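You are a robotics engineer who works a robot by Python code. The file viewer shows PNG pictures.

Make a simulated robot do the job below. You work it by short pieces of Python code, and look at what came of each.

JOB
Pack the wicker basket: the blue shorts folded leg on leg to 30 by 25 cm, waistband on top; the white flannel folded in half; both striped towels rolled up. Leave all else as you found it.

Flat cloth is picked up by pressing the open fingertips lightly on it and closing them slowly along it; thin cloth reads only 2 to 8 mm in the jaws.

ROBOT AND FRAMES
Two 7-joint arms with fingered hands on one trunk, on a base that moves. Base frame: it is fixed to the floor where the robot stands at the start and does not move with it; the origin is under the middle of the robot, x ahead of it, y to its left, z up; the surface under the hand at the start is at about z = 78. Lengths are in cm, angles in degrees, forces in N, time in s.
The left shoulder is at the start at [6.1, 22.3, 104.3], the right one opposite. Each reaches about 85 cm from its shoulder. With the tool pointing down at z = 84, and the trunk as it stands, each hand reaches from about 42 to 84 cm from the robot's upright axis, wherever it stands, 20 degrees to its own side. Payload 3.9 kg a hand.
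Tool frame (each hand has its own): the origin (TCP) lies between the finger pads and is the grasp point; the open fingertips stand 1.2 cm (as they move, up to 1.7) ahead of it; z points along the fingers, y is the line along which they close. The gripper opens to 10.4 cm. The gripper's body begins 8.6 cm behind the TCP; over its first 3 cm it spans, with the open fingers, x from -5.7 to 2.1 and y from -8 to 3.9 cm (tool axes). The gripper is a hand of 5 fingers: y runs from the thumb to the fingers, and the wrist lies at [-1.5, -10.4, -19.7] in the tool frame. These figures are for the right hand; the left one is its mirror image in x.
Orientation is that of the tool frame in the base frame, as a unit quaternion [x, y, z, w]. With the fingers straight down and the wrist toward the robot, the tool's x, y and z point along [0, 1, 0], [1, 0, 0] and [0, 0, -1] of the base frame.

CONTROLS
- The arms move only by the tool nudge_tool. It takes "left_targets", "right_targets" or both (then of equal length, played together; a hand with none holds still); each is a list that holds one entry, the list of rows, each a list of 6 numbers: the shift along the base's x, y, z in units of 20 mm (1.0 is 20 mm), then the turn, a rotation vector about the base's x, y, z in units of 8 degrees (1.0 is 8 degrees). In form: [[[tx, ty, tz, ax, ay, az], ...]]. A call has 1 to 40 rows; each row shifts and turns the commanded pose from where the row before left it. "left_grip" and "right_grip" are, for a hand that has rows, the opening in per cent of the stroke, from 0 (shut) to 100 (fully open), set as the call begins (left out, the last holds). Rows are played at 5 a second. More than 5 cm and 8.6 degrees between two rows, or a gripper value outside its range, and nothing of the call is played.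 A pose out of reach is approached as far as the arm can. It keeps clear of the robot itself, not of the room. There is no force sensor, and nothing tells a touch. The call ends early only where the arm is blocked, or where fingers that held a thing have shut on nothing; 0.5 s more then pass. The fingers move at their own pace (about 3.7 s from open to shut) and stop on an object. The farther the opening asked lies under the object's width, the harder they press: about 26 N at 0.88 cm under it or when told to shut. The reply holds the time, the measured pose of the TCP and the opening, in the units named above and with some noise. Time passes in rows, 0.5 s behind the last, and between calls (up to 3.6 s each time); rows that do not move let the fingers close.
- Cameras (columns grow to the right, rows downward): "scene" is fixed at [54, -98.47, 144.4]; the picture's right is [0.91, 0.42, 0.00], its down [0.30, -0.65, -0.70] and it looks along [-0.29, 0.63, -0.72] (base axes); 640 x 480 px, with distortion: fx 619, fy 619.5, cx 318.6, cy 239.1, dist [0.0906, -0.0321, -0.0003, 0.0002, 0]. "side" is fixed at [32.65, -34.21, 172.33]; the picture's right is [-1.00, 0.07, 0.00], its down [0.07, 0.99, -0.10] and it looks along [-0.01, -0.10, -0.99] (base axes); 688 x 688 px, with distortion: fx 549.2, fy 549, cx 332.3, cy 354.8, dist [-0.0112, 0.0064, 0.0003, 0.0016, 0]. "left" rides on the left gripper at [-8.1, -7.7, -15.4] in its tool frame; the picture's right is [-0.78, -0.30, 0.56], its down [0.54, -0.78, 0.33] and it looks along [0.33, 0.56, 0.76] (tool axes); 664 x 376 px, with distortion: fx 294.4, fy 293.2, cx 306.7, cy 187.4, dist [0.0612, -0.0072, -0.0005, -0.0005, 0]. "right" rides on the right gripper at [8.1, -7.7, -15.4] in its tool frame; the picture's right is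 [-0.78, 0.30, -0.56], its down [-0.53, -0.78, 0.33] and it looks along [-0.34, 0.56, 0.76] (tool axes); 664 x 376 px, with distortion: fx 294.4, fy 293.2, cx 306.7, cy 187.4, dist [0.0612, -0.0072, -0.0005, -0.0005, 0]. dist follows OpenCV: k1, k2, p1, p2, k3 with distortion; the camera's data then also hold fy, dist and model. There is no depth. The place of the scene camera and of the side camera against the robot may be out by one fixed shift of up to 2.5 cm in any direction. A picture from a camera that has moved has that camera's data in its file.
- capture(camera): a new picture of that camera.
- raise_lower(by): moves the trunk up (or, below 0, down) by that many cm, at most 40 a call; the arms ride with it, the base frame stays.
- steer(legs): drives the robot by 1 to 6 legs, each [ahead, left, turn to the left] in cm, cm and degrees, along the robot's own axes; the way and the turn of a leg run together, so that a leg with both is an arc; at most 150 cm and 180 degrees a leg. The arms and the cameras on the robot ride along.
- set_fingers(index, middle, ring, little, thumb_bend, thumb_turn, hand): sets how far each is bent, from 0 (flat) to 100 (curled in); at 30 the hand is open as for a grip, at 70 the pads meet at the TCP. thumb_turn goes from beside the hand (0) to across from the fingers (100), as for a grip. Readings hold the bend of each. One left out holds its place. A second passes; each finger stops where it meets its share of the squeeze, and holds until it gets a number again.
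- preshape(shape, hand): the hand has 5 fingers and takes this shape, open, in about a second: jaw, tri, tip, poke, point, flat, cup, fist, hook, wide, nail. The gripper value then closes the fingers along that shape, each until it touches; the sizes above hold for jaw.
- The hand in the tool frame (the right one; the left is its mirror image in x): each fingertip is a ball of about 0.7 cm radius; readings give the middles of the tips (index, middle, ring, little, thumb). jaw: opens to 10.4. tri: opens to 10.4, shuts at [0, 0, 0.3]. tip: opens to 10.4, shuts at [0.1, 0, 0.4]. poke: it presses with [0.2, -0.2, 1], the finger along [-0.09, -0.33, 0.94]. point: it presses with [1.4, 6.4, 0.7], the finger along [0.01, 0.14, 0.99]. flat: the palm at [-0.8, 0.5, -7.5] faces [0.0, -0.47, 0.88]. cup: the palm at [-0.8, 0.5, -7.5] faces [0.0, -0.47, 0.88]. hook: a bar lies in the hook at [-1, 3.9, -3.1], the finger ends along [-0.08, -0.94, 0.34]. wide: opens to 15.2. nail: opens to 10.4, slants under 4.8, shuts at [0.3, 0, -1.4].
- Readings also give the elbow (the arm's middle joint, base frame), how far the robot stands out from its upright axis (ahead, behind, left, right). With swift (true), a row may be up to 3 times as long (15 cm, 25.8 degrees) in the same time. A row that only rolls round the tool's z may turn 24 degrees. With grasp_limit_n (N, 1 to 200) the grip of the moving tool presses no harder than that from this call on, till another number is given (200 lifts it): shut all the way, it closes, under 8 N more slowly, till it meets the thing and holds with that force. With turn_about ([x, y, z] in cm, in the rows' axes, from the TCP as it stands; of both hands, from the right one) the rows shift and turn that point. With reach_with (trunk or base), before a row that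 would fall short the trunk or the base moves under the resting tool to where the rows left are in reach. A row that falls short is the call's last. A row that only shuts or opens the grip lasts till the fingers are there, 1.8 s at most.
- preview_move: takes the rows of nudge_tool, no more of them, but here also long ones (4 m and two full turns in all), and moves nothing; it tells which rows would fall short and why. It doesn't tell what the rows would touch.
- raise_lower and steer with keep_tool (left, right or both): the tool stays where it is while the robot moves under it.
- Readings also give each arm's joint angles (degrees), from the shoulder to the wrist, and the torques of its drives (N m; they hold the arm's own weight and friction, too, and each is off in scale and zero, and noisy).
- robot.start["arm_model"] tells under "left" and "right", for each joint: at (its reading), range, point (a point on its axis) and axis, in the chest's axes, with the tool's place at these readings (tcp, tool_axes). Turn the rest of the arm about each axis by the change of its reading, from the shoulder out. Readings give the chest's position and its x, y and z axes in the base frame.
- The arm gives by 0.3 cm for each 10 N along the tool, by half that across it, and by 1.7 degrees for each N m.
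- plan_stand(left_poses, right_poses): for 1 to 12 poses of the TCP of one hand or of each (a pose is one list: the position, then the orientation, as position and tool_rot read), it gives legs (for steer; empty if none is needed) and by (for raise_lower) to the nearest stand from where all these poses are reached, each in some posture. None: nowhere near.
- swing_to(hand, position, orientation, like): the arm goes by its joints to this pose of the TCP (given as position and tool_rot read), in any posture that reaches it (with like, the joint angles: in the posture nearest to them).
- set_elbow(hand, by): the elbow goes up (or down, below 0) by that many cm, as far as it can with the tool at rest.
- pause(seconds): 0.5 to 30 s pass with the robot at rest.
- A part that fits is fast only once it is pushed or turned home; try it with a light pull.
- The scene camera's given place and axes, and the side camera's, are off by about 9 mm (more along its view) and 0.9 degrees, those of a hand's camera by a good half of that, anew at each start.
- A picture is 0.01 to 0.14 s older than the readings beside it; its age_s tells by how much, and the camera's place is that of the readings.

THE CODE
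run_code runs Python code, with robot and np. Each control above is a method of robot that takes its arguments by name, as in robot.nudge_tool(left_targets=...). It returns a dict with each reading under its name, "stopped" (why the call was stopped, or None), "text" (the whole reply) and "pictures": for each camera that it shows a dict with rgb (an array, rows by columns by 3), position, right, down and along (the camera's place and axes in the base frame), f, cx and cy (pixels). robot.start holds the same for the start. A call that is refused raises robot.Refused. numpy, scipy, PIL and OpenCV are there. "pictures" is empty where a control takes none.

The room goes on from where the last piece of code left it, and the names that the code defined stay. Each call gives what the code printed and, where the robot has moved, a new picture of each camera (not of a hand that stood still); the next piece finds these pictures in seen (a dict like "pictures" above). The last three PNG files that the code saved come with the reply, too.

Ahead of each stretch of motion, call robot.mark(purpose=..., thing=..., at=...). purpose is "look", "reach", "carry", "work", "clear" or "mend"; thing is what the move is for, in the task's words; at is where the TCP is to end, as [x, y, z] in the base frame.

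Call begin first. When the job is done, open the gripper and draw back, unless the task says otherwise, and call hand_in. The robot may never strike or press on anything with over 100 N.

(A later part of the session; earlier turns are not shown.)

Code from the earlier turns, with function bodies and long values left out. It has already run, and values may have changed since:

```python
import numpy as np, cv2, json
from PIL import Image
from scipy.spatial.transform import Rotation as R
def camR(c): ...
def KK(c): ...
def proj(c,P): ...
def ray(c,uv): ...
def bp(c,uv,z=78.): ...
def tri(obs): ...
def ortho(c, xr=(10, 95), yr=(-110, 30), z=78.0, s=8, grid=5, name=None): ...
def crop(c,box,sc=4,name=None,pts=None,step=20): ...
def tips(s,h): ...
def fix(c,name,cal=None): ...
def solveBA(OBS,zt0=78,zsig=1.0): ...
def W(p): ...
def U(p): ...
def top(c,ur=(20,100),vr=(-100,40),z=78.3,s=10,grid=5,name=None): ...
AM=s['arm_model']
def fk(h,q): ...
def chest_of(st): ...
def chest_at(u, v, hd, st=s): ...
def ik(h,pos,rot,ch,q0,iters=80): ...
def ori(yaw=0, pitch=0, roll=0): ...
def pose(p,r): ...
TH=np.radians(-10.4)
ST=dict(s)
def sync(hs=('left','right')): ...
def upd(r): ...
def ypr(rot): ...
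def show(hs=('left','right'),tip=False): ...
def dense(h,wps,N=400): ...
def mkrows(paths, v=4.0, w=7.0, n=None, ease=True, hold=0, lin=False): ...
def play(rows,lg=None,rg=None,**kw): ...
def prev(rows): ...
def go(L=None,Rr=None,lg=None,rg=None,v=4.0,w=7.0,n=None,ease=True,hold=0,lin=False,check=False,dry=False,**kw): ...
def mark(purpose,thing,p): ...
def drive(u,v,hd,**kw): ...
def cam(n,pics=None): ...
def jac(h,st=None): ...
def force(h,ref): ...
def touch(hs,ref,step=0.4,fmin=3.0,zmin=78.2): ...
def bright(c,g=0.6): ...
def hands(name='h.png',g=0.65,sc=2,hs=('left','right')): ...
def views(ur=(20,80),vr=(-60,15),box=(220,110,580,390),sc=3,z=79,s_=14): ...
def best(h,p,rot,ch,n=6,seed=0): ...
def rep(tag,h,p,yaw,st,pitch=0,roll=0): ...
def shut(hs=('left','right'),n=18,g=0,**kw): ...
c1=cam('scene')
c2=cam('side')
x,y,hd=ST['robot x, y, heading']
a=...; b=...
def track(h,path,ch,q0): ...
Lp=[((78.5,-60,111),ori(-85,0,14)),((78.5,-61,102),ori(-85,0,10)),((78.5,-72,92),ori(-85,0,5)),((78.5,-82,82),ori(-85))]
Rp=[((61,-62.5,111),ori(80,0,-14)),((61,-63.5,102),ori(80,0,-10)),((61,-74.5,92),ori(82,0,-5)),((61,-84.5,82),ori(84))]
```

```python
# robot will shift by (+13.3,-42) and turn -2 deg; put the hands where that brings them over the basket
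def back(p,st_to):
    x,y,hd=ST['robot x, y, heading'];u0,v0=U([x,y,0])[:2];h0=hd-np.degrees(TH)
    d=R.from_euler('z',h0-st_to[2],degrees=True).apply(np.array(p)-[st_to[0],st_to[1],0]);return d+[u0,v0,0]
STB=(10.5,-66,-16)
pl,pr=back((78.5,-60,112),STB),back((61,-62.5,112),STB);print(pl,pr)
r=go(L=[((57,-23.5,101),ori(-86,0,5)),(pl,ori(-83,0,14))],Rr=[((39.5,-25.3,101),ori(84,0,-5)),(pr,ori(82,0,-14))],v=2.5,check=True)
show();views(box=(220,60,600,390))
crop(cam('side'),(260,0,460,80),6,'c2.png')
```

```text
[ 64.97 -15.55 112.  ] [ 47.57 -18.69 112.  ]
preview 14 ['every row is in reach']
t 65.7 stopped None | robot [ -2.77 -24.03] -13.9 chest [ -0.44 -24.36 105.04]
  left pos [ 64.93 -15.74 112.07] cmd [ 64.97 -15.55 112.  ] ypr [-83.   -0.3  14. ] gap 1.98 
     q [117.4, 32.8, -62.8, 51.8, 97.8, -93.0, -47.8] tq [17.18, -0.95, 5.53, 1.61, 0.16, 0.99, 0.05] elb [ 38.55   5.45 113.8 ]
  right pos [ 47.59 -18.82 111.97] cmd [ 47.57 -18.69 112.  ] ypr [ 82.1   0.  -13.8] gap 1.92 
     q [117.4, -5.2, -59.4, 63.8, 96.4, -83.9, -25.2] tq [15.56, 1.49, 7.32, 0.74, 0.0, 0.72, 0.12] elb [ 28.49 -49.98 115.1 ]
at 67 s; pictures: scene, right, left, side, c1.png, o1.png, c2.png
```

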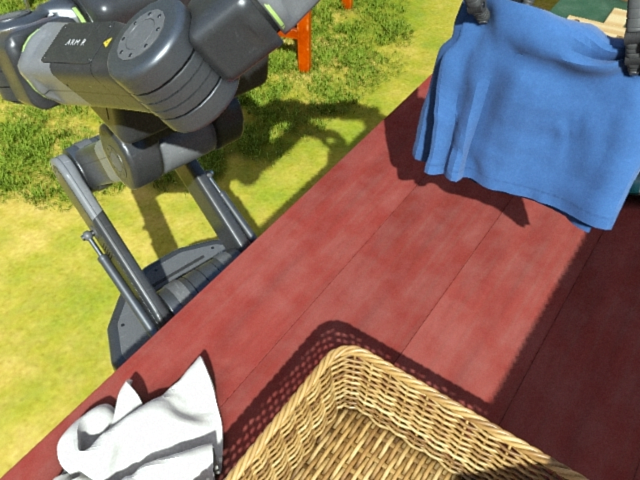

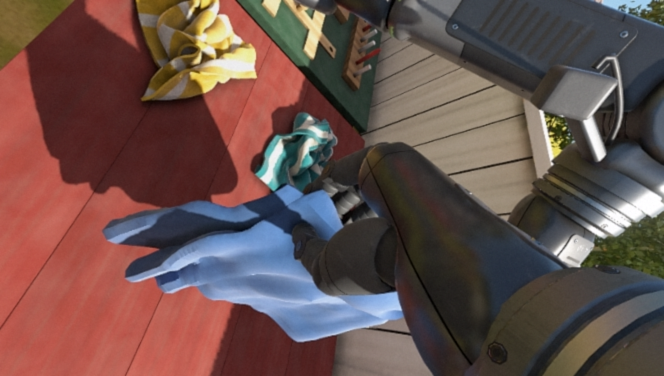

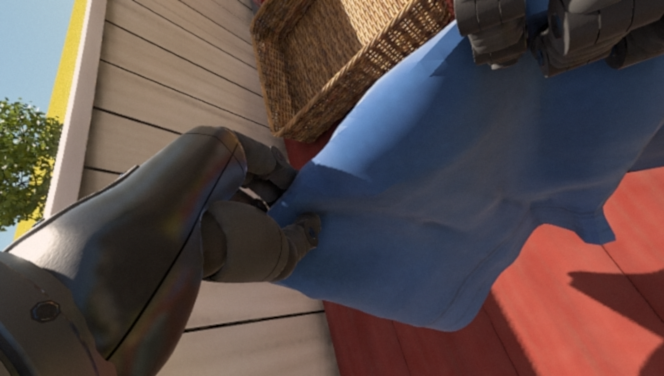

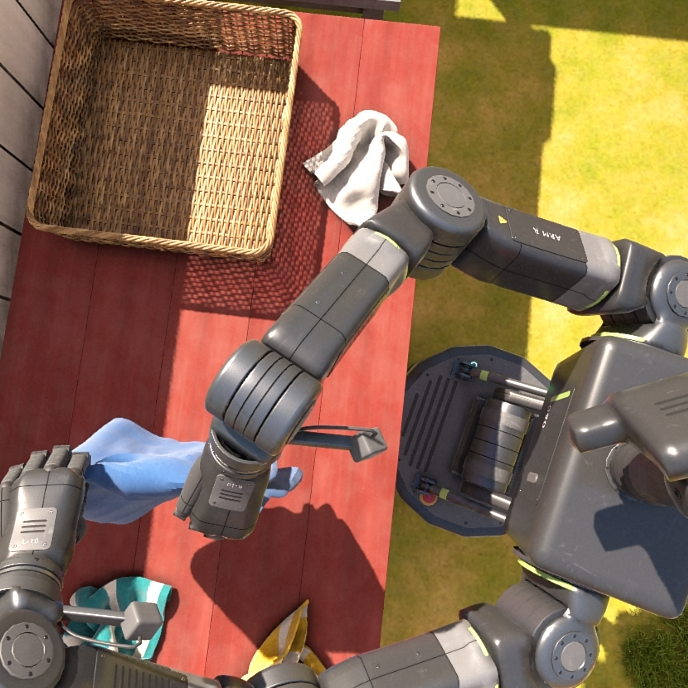

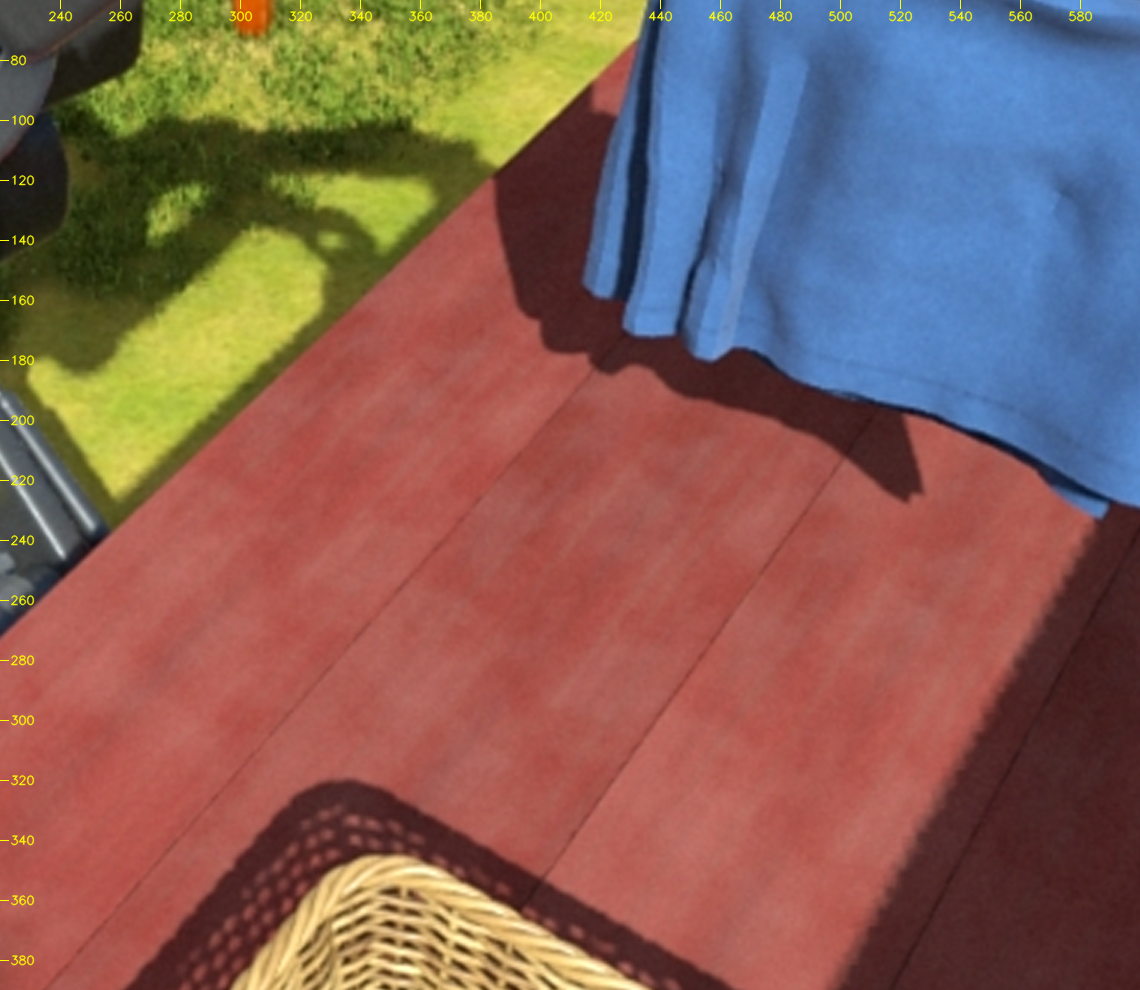

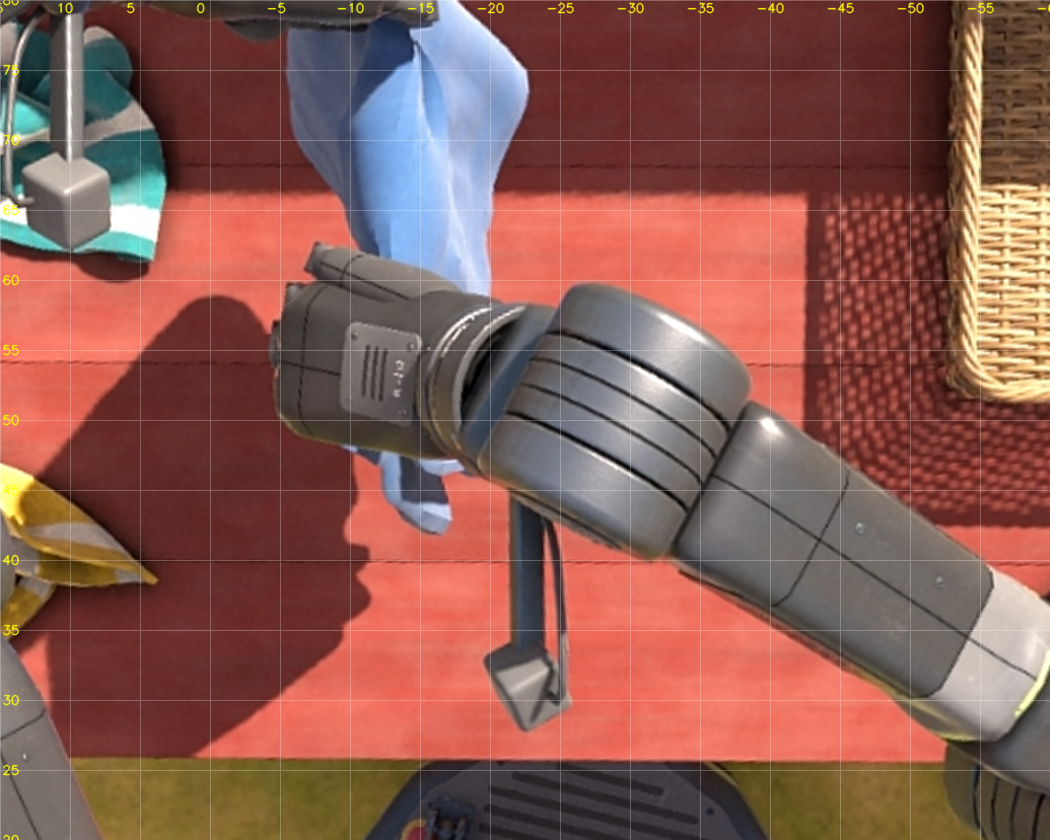

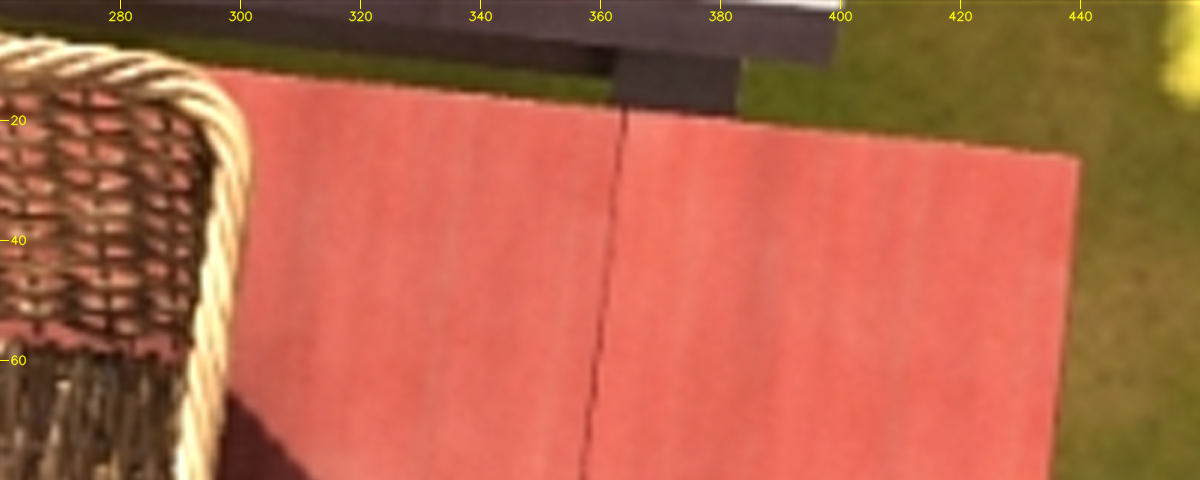

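```python
c1=cam('scene');c2=cam('side');cr=cam('right');cl=cam('left')
for ob in([(c1,(415,156)),(cr,(103,233))],[(c1,(428,170)),(cr,(127,277))],[(c1,(415,156)),(c2,(302,472))]):
    P,e=tri(ob);print(U(P),e)
# far hem corner on the hanging plane
for uv in[(588,232),(610,230)]:
    d=U(ray(c1,uv)[0]);o_=U(c1['position']);print(o_+d*(-18.5-o_[1])/d[1])
```

```text
[ 41.49 -17.81  88.63] [0.04721155046396664, 0.04721155046396402]
[ 45.22 -21.26  90.01] [0.030260564192104798, 0.030260564192107847]
[ 41.38 -17.91  88.64] [0.08728941891483834, 0.0872894189148265]
[ 67.39 -18.5   87.91]
[ 69.63 -18.5   89.54]
at 72 s; pictures: none, as the robot has not moved
```

```python
r=drive(*STB);show()
views((40,100),(-100,-30),(200,150,640,480),3)
```

```text
t 79.3 stopped None | robot [ 10.26 -65.92] -16.1 chest [ 12.48 -66.47 105.05]
  left pos [ 78.14 -60.22 112.09] cmd [ 78.14 -60.22 112.09] ypr [-85.    0.   14.2] gap 1.98 
     q [117.3, 33.0, -62.7, 52.1, 97.9, -92.8, -47.8] tq [17.07, -1.18, 5.69, 1.61, 0.32, 1.02, 0.03] elb [ 52.53 -38.04 113.7 ]
  right pos [ 60.67 -62.67 111.97] cmd [ 60.67 -62.67 111.97] ypr [ 80.    0.  -13.8] gap 1.92 
     q [117.4, -5.2, -59.3, 64.0, 96.3, -83.9, -25.1] tq [15.47, 0.9, 6.9, 0.59, 0.09, 0.67, 0.06] elb [ 40.48 -93.12 115.  ]
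at 80 s; pictures: scene, right, left, side, c1.png, o1.png
```

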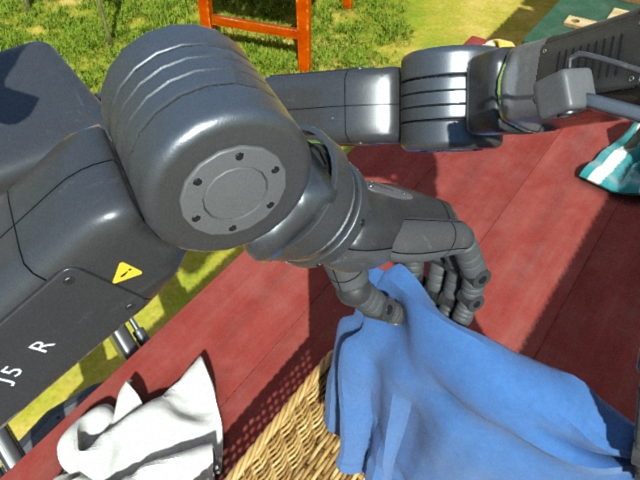

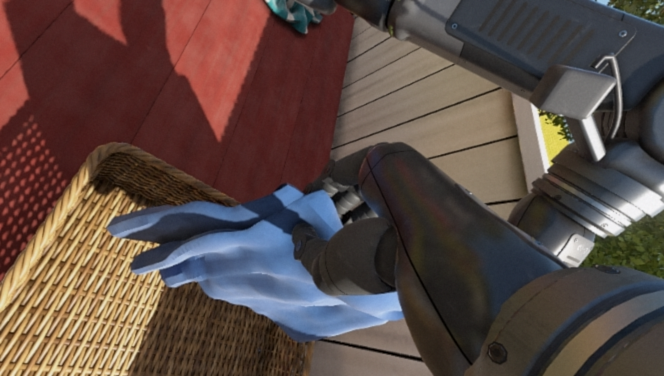

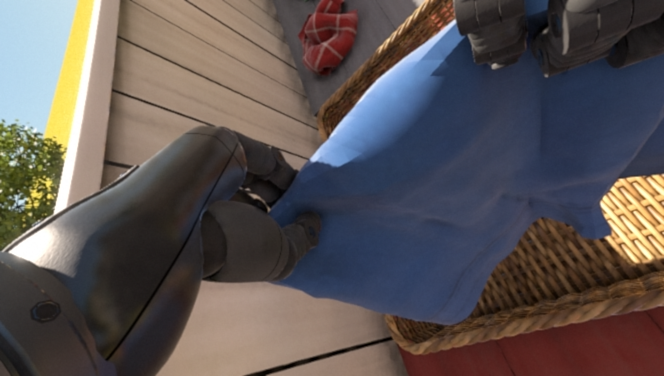

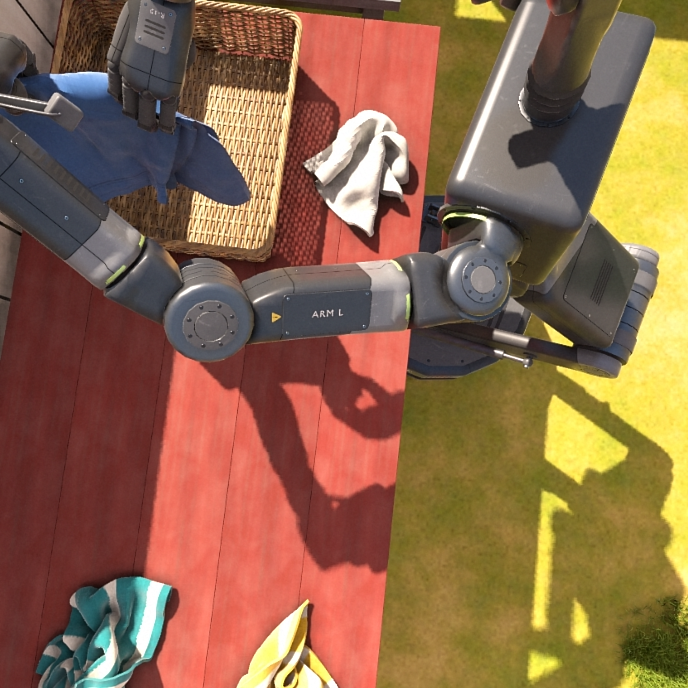

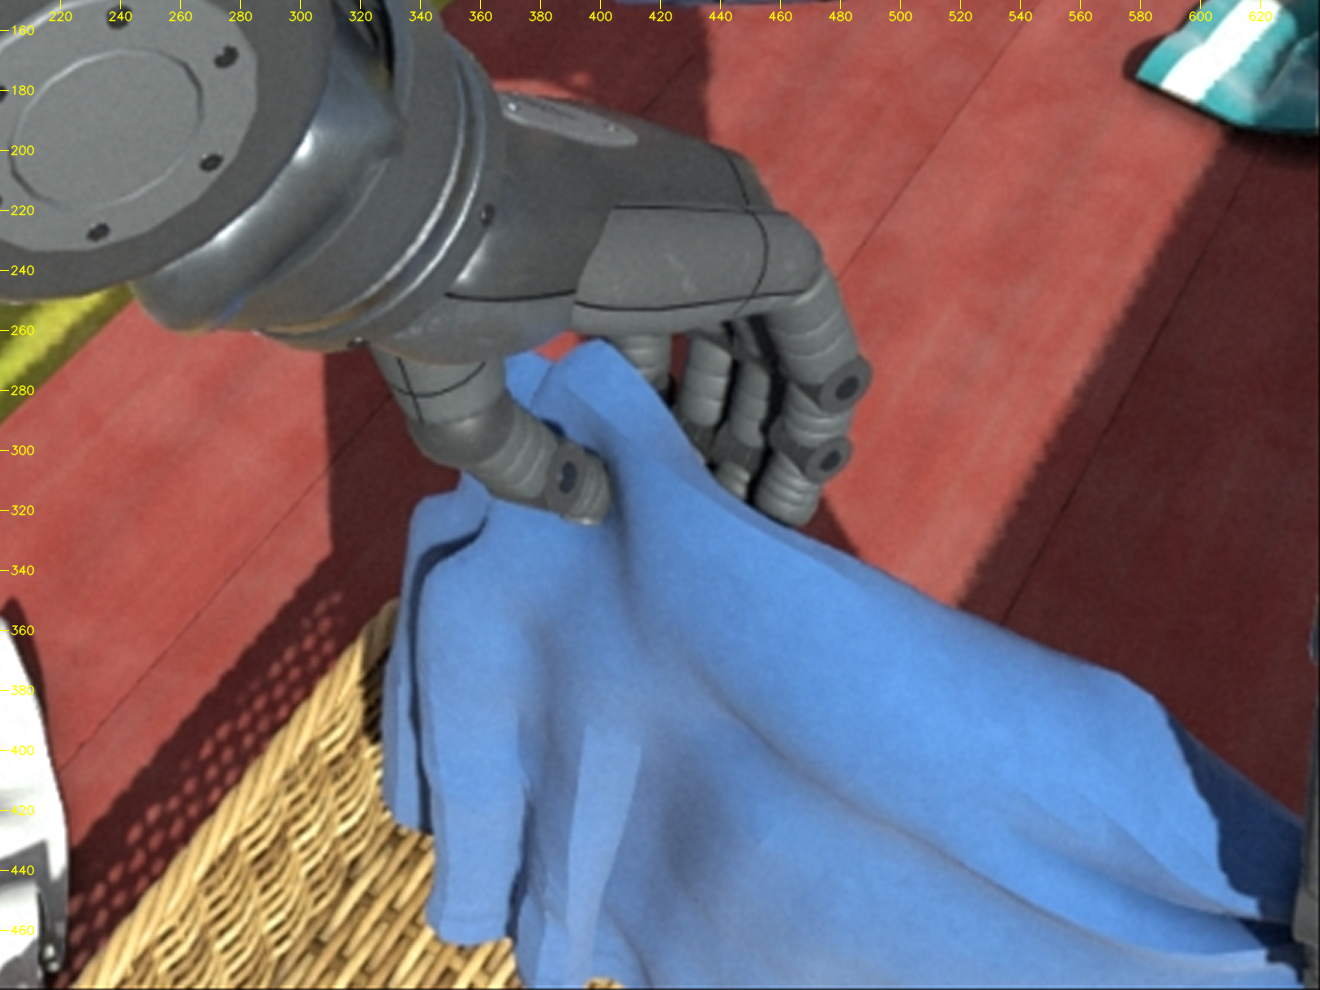

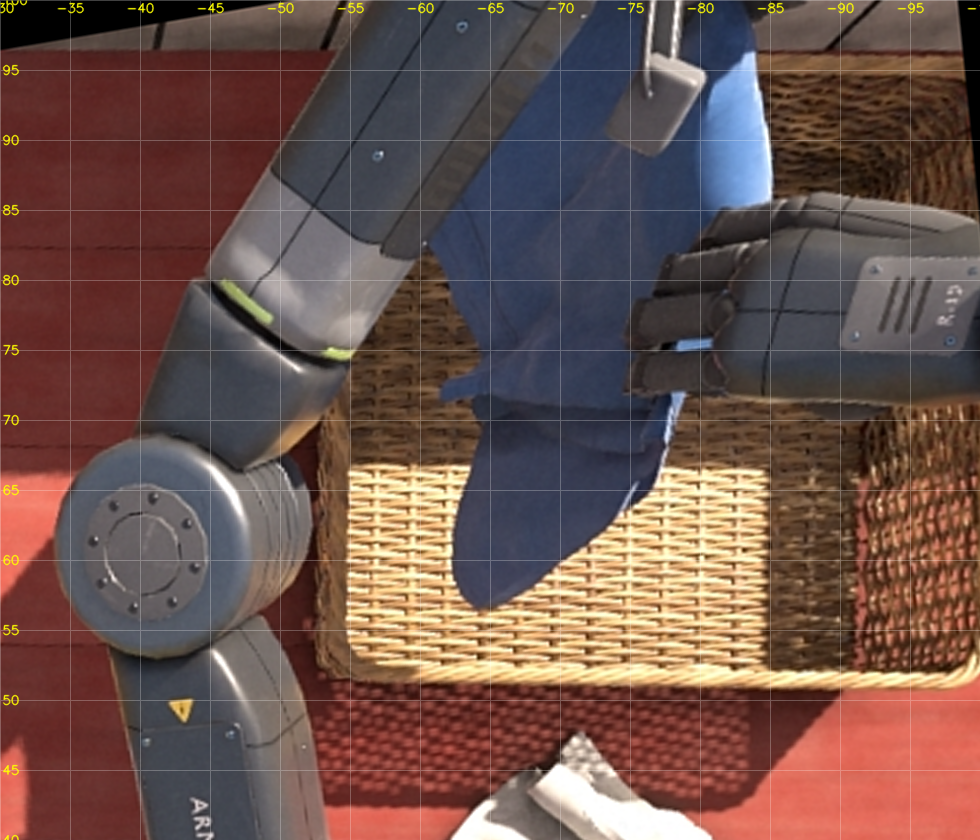

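```python
go(L=[((79.3,-60.5,104.5),ori(-85,0,12)),((79.3,-64,101),ori(-85,0,11)),((79.3,-70,95.5),ori(-85,0,8)),((79.3,-82,83),ori(-85,0,5))],
   Rr=[((61.8,-63,104.5),ori(81,0,-12)),((61.8,-66.5,101),ori(82,0,-10)),((61.8,-72.5,95.5),ori(83,0,-8)),((61.8,-84.3,83),ori(85,0,-3))],v=2,dry=True)
r=go(L=[((79.3,-60.5,104.5),ori(-85,0,12)),((79.3,-64,101),ori(-85,0,11)),((79.3,-72,93.5),ori(-85,0,8))],
   Rr=[((61.8,-63,104.5),ori(81,0,-12)),((61.8,-66.5,101),ori(82,0,-10)),((61.8,-74.5,93.5),ori(83,0,-7))],v=1.6)
show();views((40,100),(-100,-30),(200,150,640,480),3);hands()
```

```text
preview 22 ['every row is in reach']
t 86.9 stopped None | robot [ 10.26 -65.93] -16.1 chest [ 12.47 -66.6  105.09]
  left pos [ 79.25 -72.12  93.53] cmd [ 79.3 -72.   93.5] ypr [-85.   -0.2   8.1] gap 1.98 
     q [98.2, 24.9, -65.2, 56.2, 92.8, -75.6, -42.6] tq [19.24, 0.52, 6.63, 2.39, 0.35, 0.91, 0.04] elb [ 54.77 -43.02 104.3 ]
  right pos [ 61.77 -74.58  93.46] cmd [ 61.8 -74.5  93.5] ypr [83.   0.1 -7.4] gap 1.92 
     q [99.8, 16.6, -73.2, 81.6, 102.8, -72.0, -37.3] tq [16.37, -0.61, 8.02, 1.0, 0.46, 0.47, 0.07] elb [  38.32 -105.21  104.9 ]
at 87 s; pictures: scene, right, left, side, c1.png, o1.png, h.png
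```

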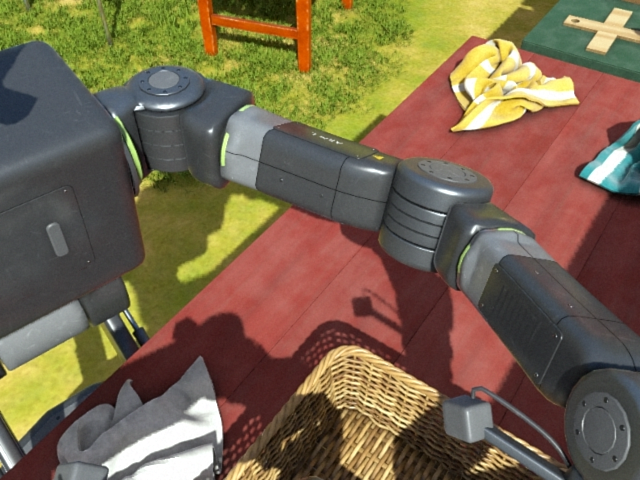

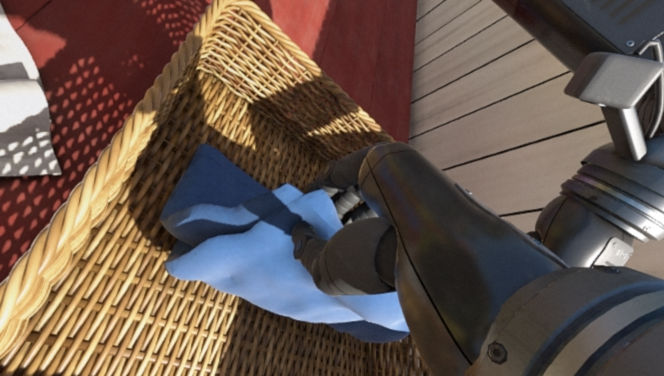

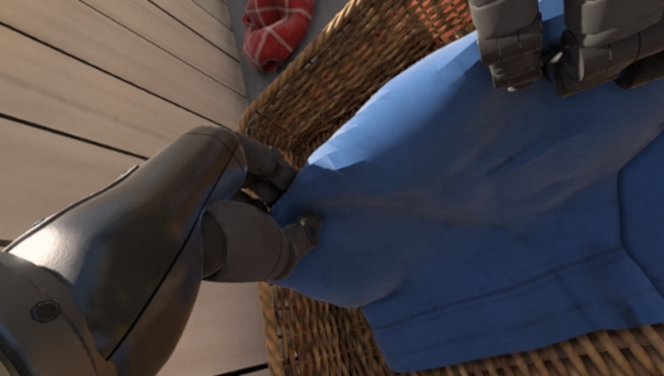

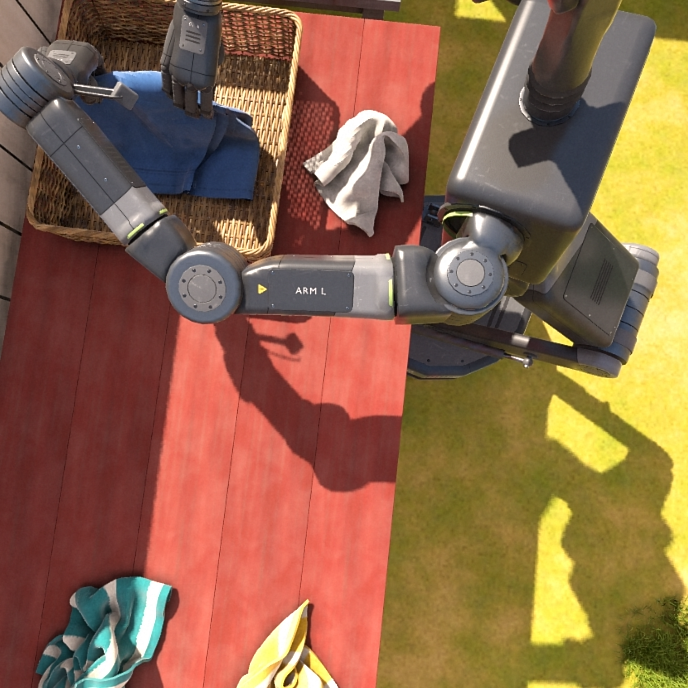

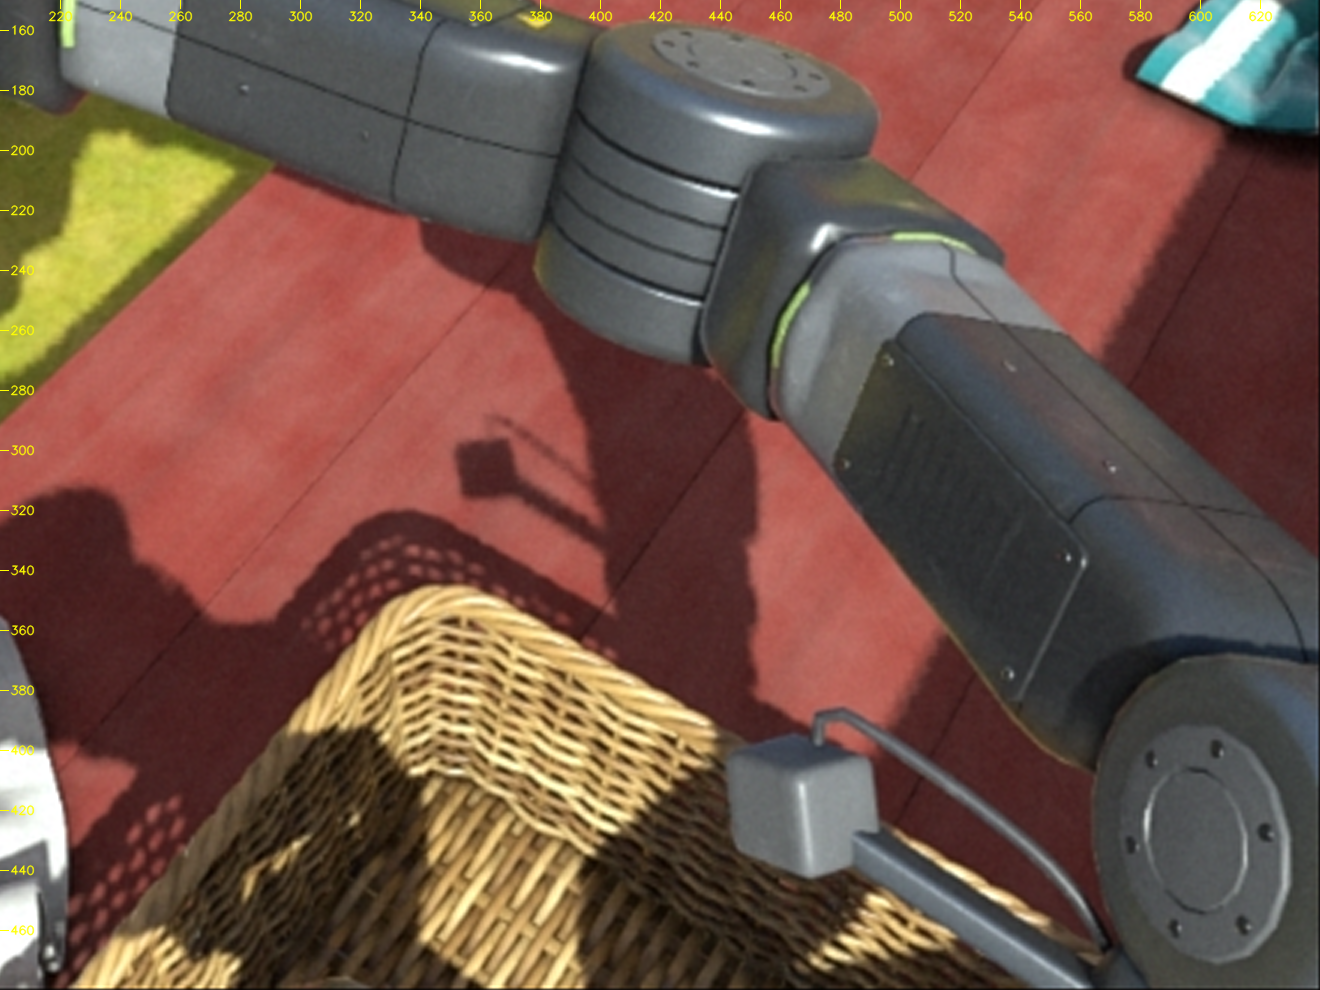

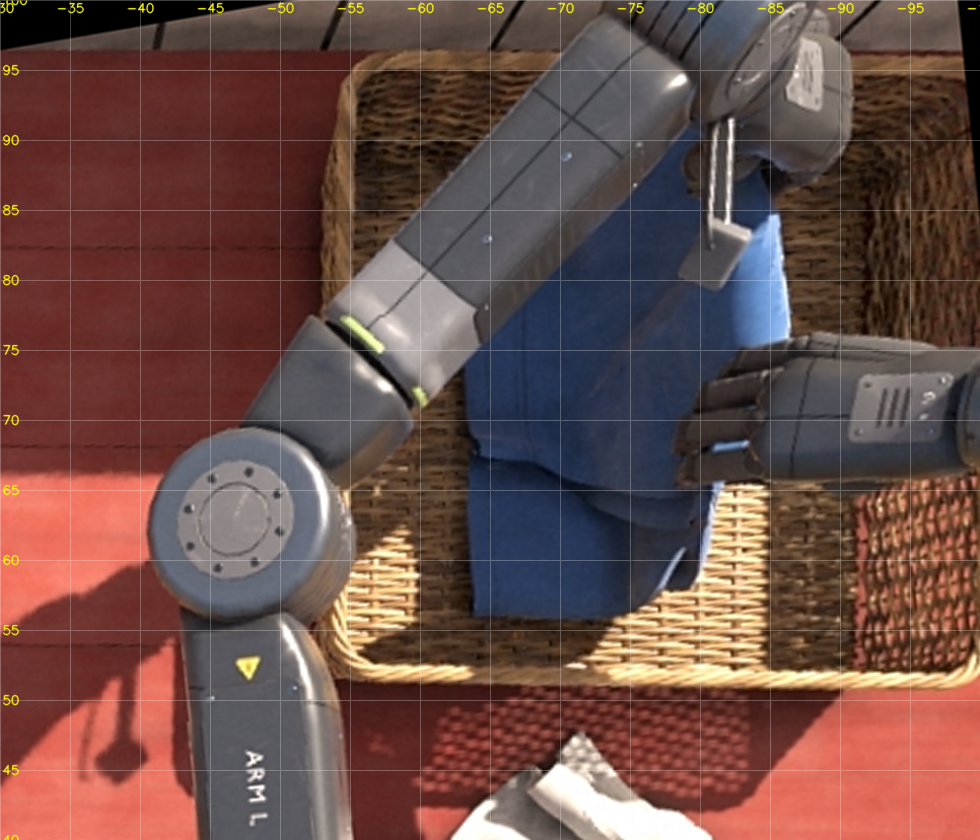

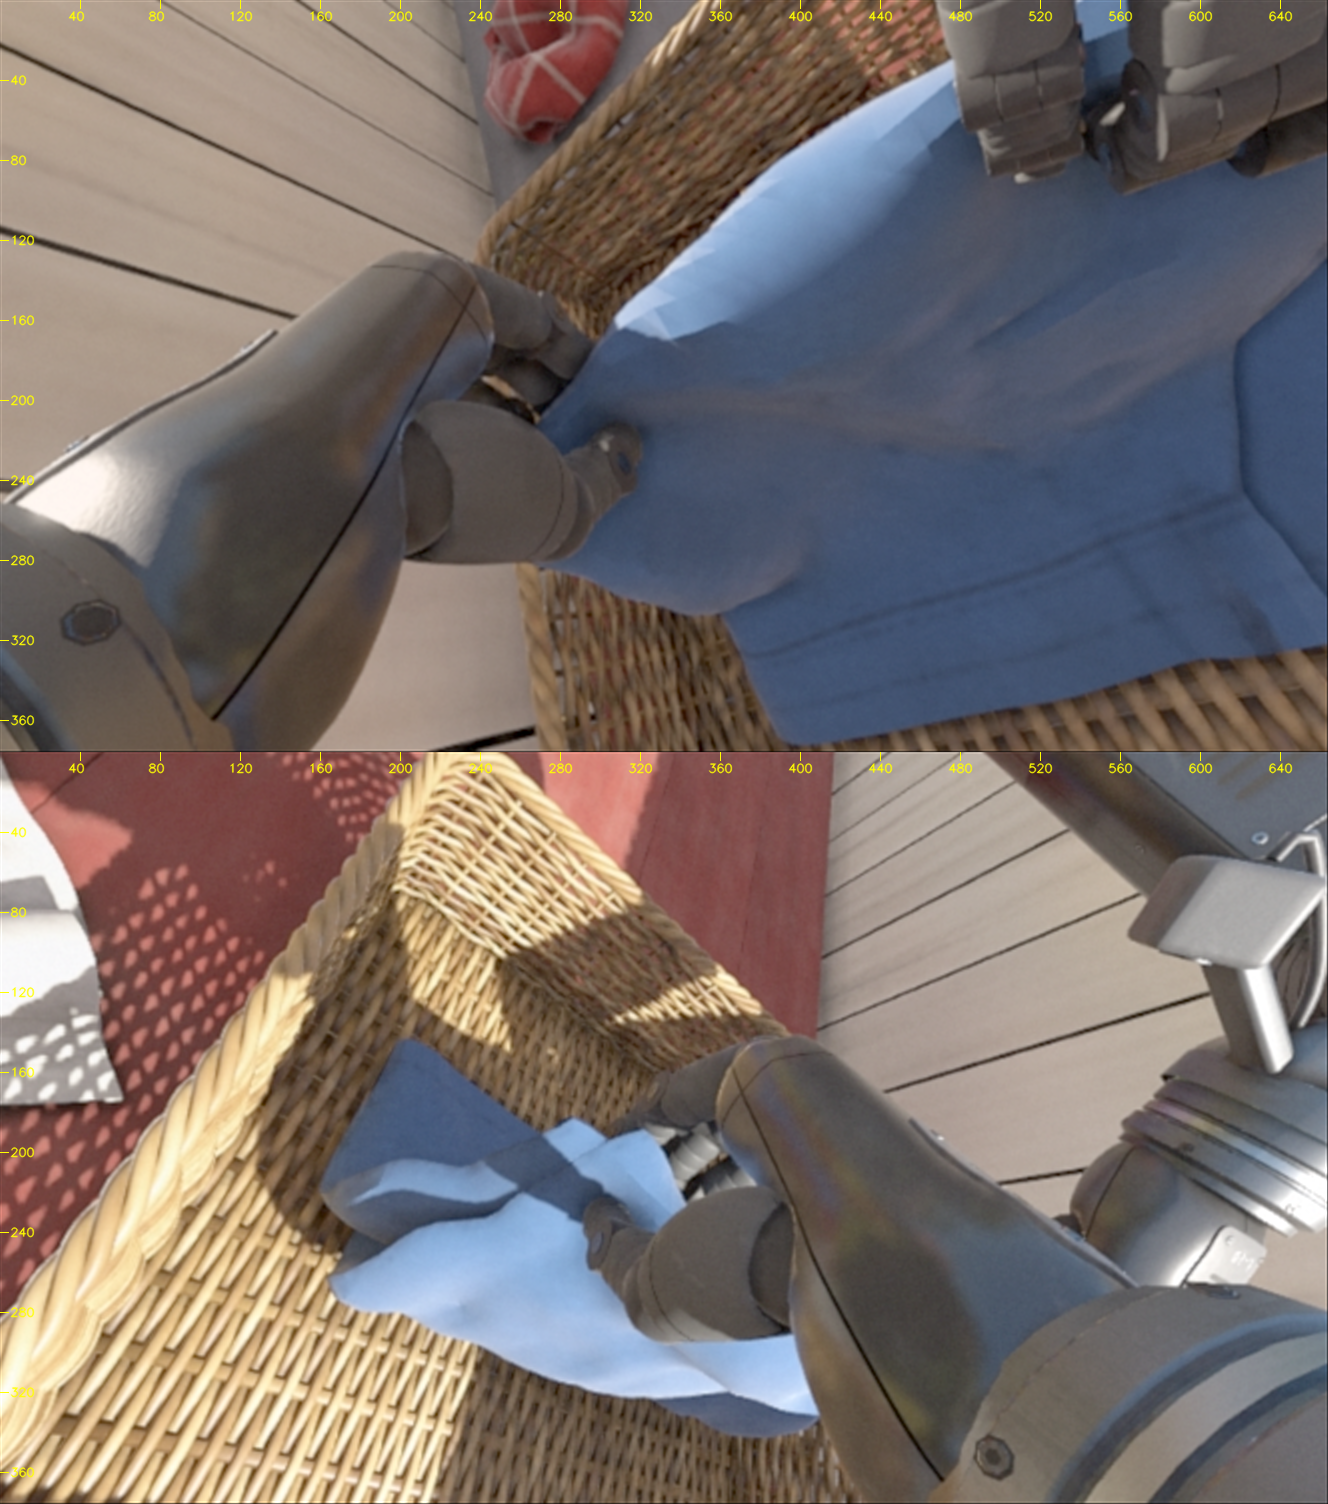

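```python
r=go(L=[((79.3,-78,87.8),ori(-85,-4,6)),((79.3,-82.8,83),ori(-85,-8,5))],
   Rr=[((61.8,-80.3,87.8),ori(84,-2,-5)),((61.8,-84.8,83),ori(85,-4,-3))],v=1.6,check=True)
show()
mark('clear','blue shorts',(72,-70,100))
r=go(L=[(79.3,-82.8,83.2)],Rr=[(61.8,-84.6,83.2)],lg=48,rg=45,n=6,ease=False)
show(tip=True);views((40,100),(-100,-30),(200,150,640,480),3);hands()
```

```text
preview 11 ['every row is in reach']
t 90.4 stopped None | robot [ 10.25 -65.93] -16.1 chest [ 12.44 -66.73 105.12]
  left pos [ 79.4  -83.06  83.  ] cmd [ 79.3 -82.8  83. ] ypr [-85.3  -8.2   5.1] gap 1.67 
     q [98.1, -7.2, -67.6, 9.5, 88.3, -70.8, -57.7] tq [19.94, 0.34, 1.87, 2.89, 0.42, 0.63, 0.1] elb [ 51.44 -60.91 104.2 ]
  right pos [ 61.76 -84.9   82.96] cmd [ 61.8 -84.8  83. ] ypr [85.  -4.  -3.1] gap 1.92 
     q [90.6, 25.3, -76.0, 77.8, 103.2, -74.5, -53.0] tq [16.15, -0.59, 7.69, 1.84, 0.6, 0.31, 0.11] elb [  35.2  -109.24  100.  ]
t 93.0 stopped None | robot [ 10.25 -65.93] -16.1 chest [ 12.43 -66.74 105.11]
  left pos [ 79.4  -83.04  83.14] cmd [ 79.3 -82.8  83.2] ypr [-85.3  -8.2   5.1] gap 5.05 
     q [99.3, -9.0, -73.9, 5.3, 95.6, -70.6, -60.0] tq [19.88, 0.12, 1.82, 2.19, 0.32, 0.5, 0.05] elb [ 50.9  -61.83 104.6 ]
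     tips [[-0.66, 3.22, 0.38], [1.19, 3.19, 0.38], [2.77, 3.27, -0.03], [4.24, 3.39, -1.17], [0.01, -3.35, 0.3]] bend [51.0, 51.0, 51.0, 51.0, 52.0, 100.0] 
     tipsW [[79.1, -86.2, 82.2], [80.9, -86.0, 82.4], [82.5, -86.0, 83.0], [83.8, -86.2, 84.2], [79.1, -79.7, 83.3]]
  right pos [ 61.76 -84.65  83.15] cmd [ 61.8 -84.6  83.2] ypr [85.  -4.  -3.2] gap 4.74 
     q [90.8, 25.1, -76.0, 77.9, 103.2, -74.6, -52.6] tq [16.23, -0.27, 7.74, 1.52, 0.55, 0.33, 0.03] elb [  35.28 -109.12  100.  ]
     tips [[0.59, 3.09, 0.38], [-1.12, 3.13, 0.4], [-2.84, 3.13, 0.08], [-4.27, 3.36, -1.23], [0.09, -3.05, 0.36]] bend [52.0, 52.0, 52.0, 52.0, 51.0, 100.0] 
     tipsW [[61.5, -81.6, 82.5], [63.2, -81.7, 82.6], [64.9, -81.8, 83.0], [66.2, -81.6, 84.4], [61.4, -87.7, 83.0]]
at 95 s; pictures: scene, right, left, side, c1.png, o1.png, h.png
```

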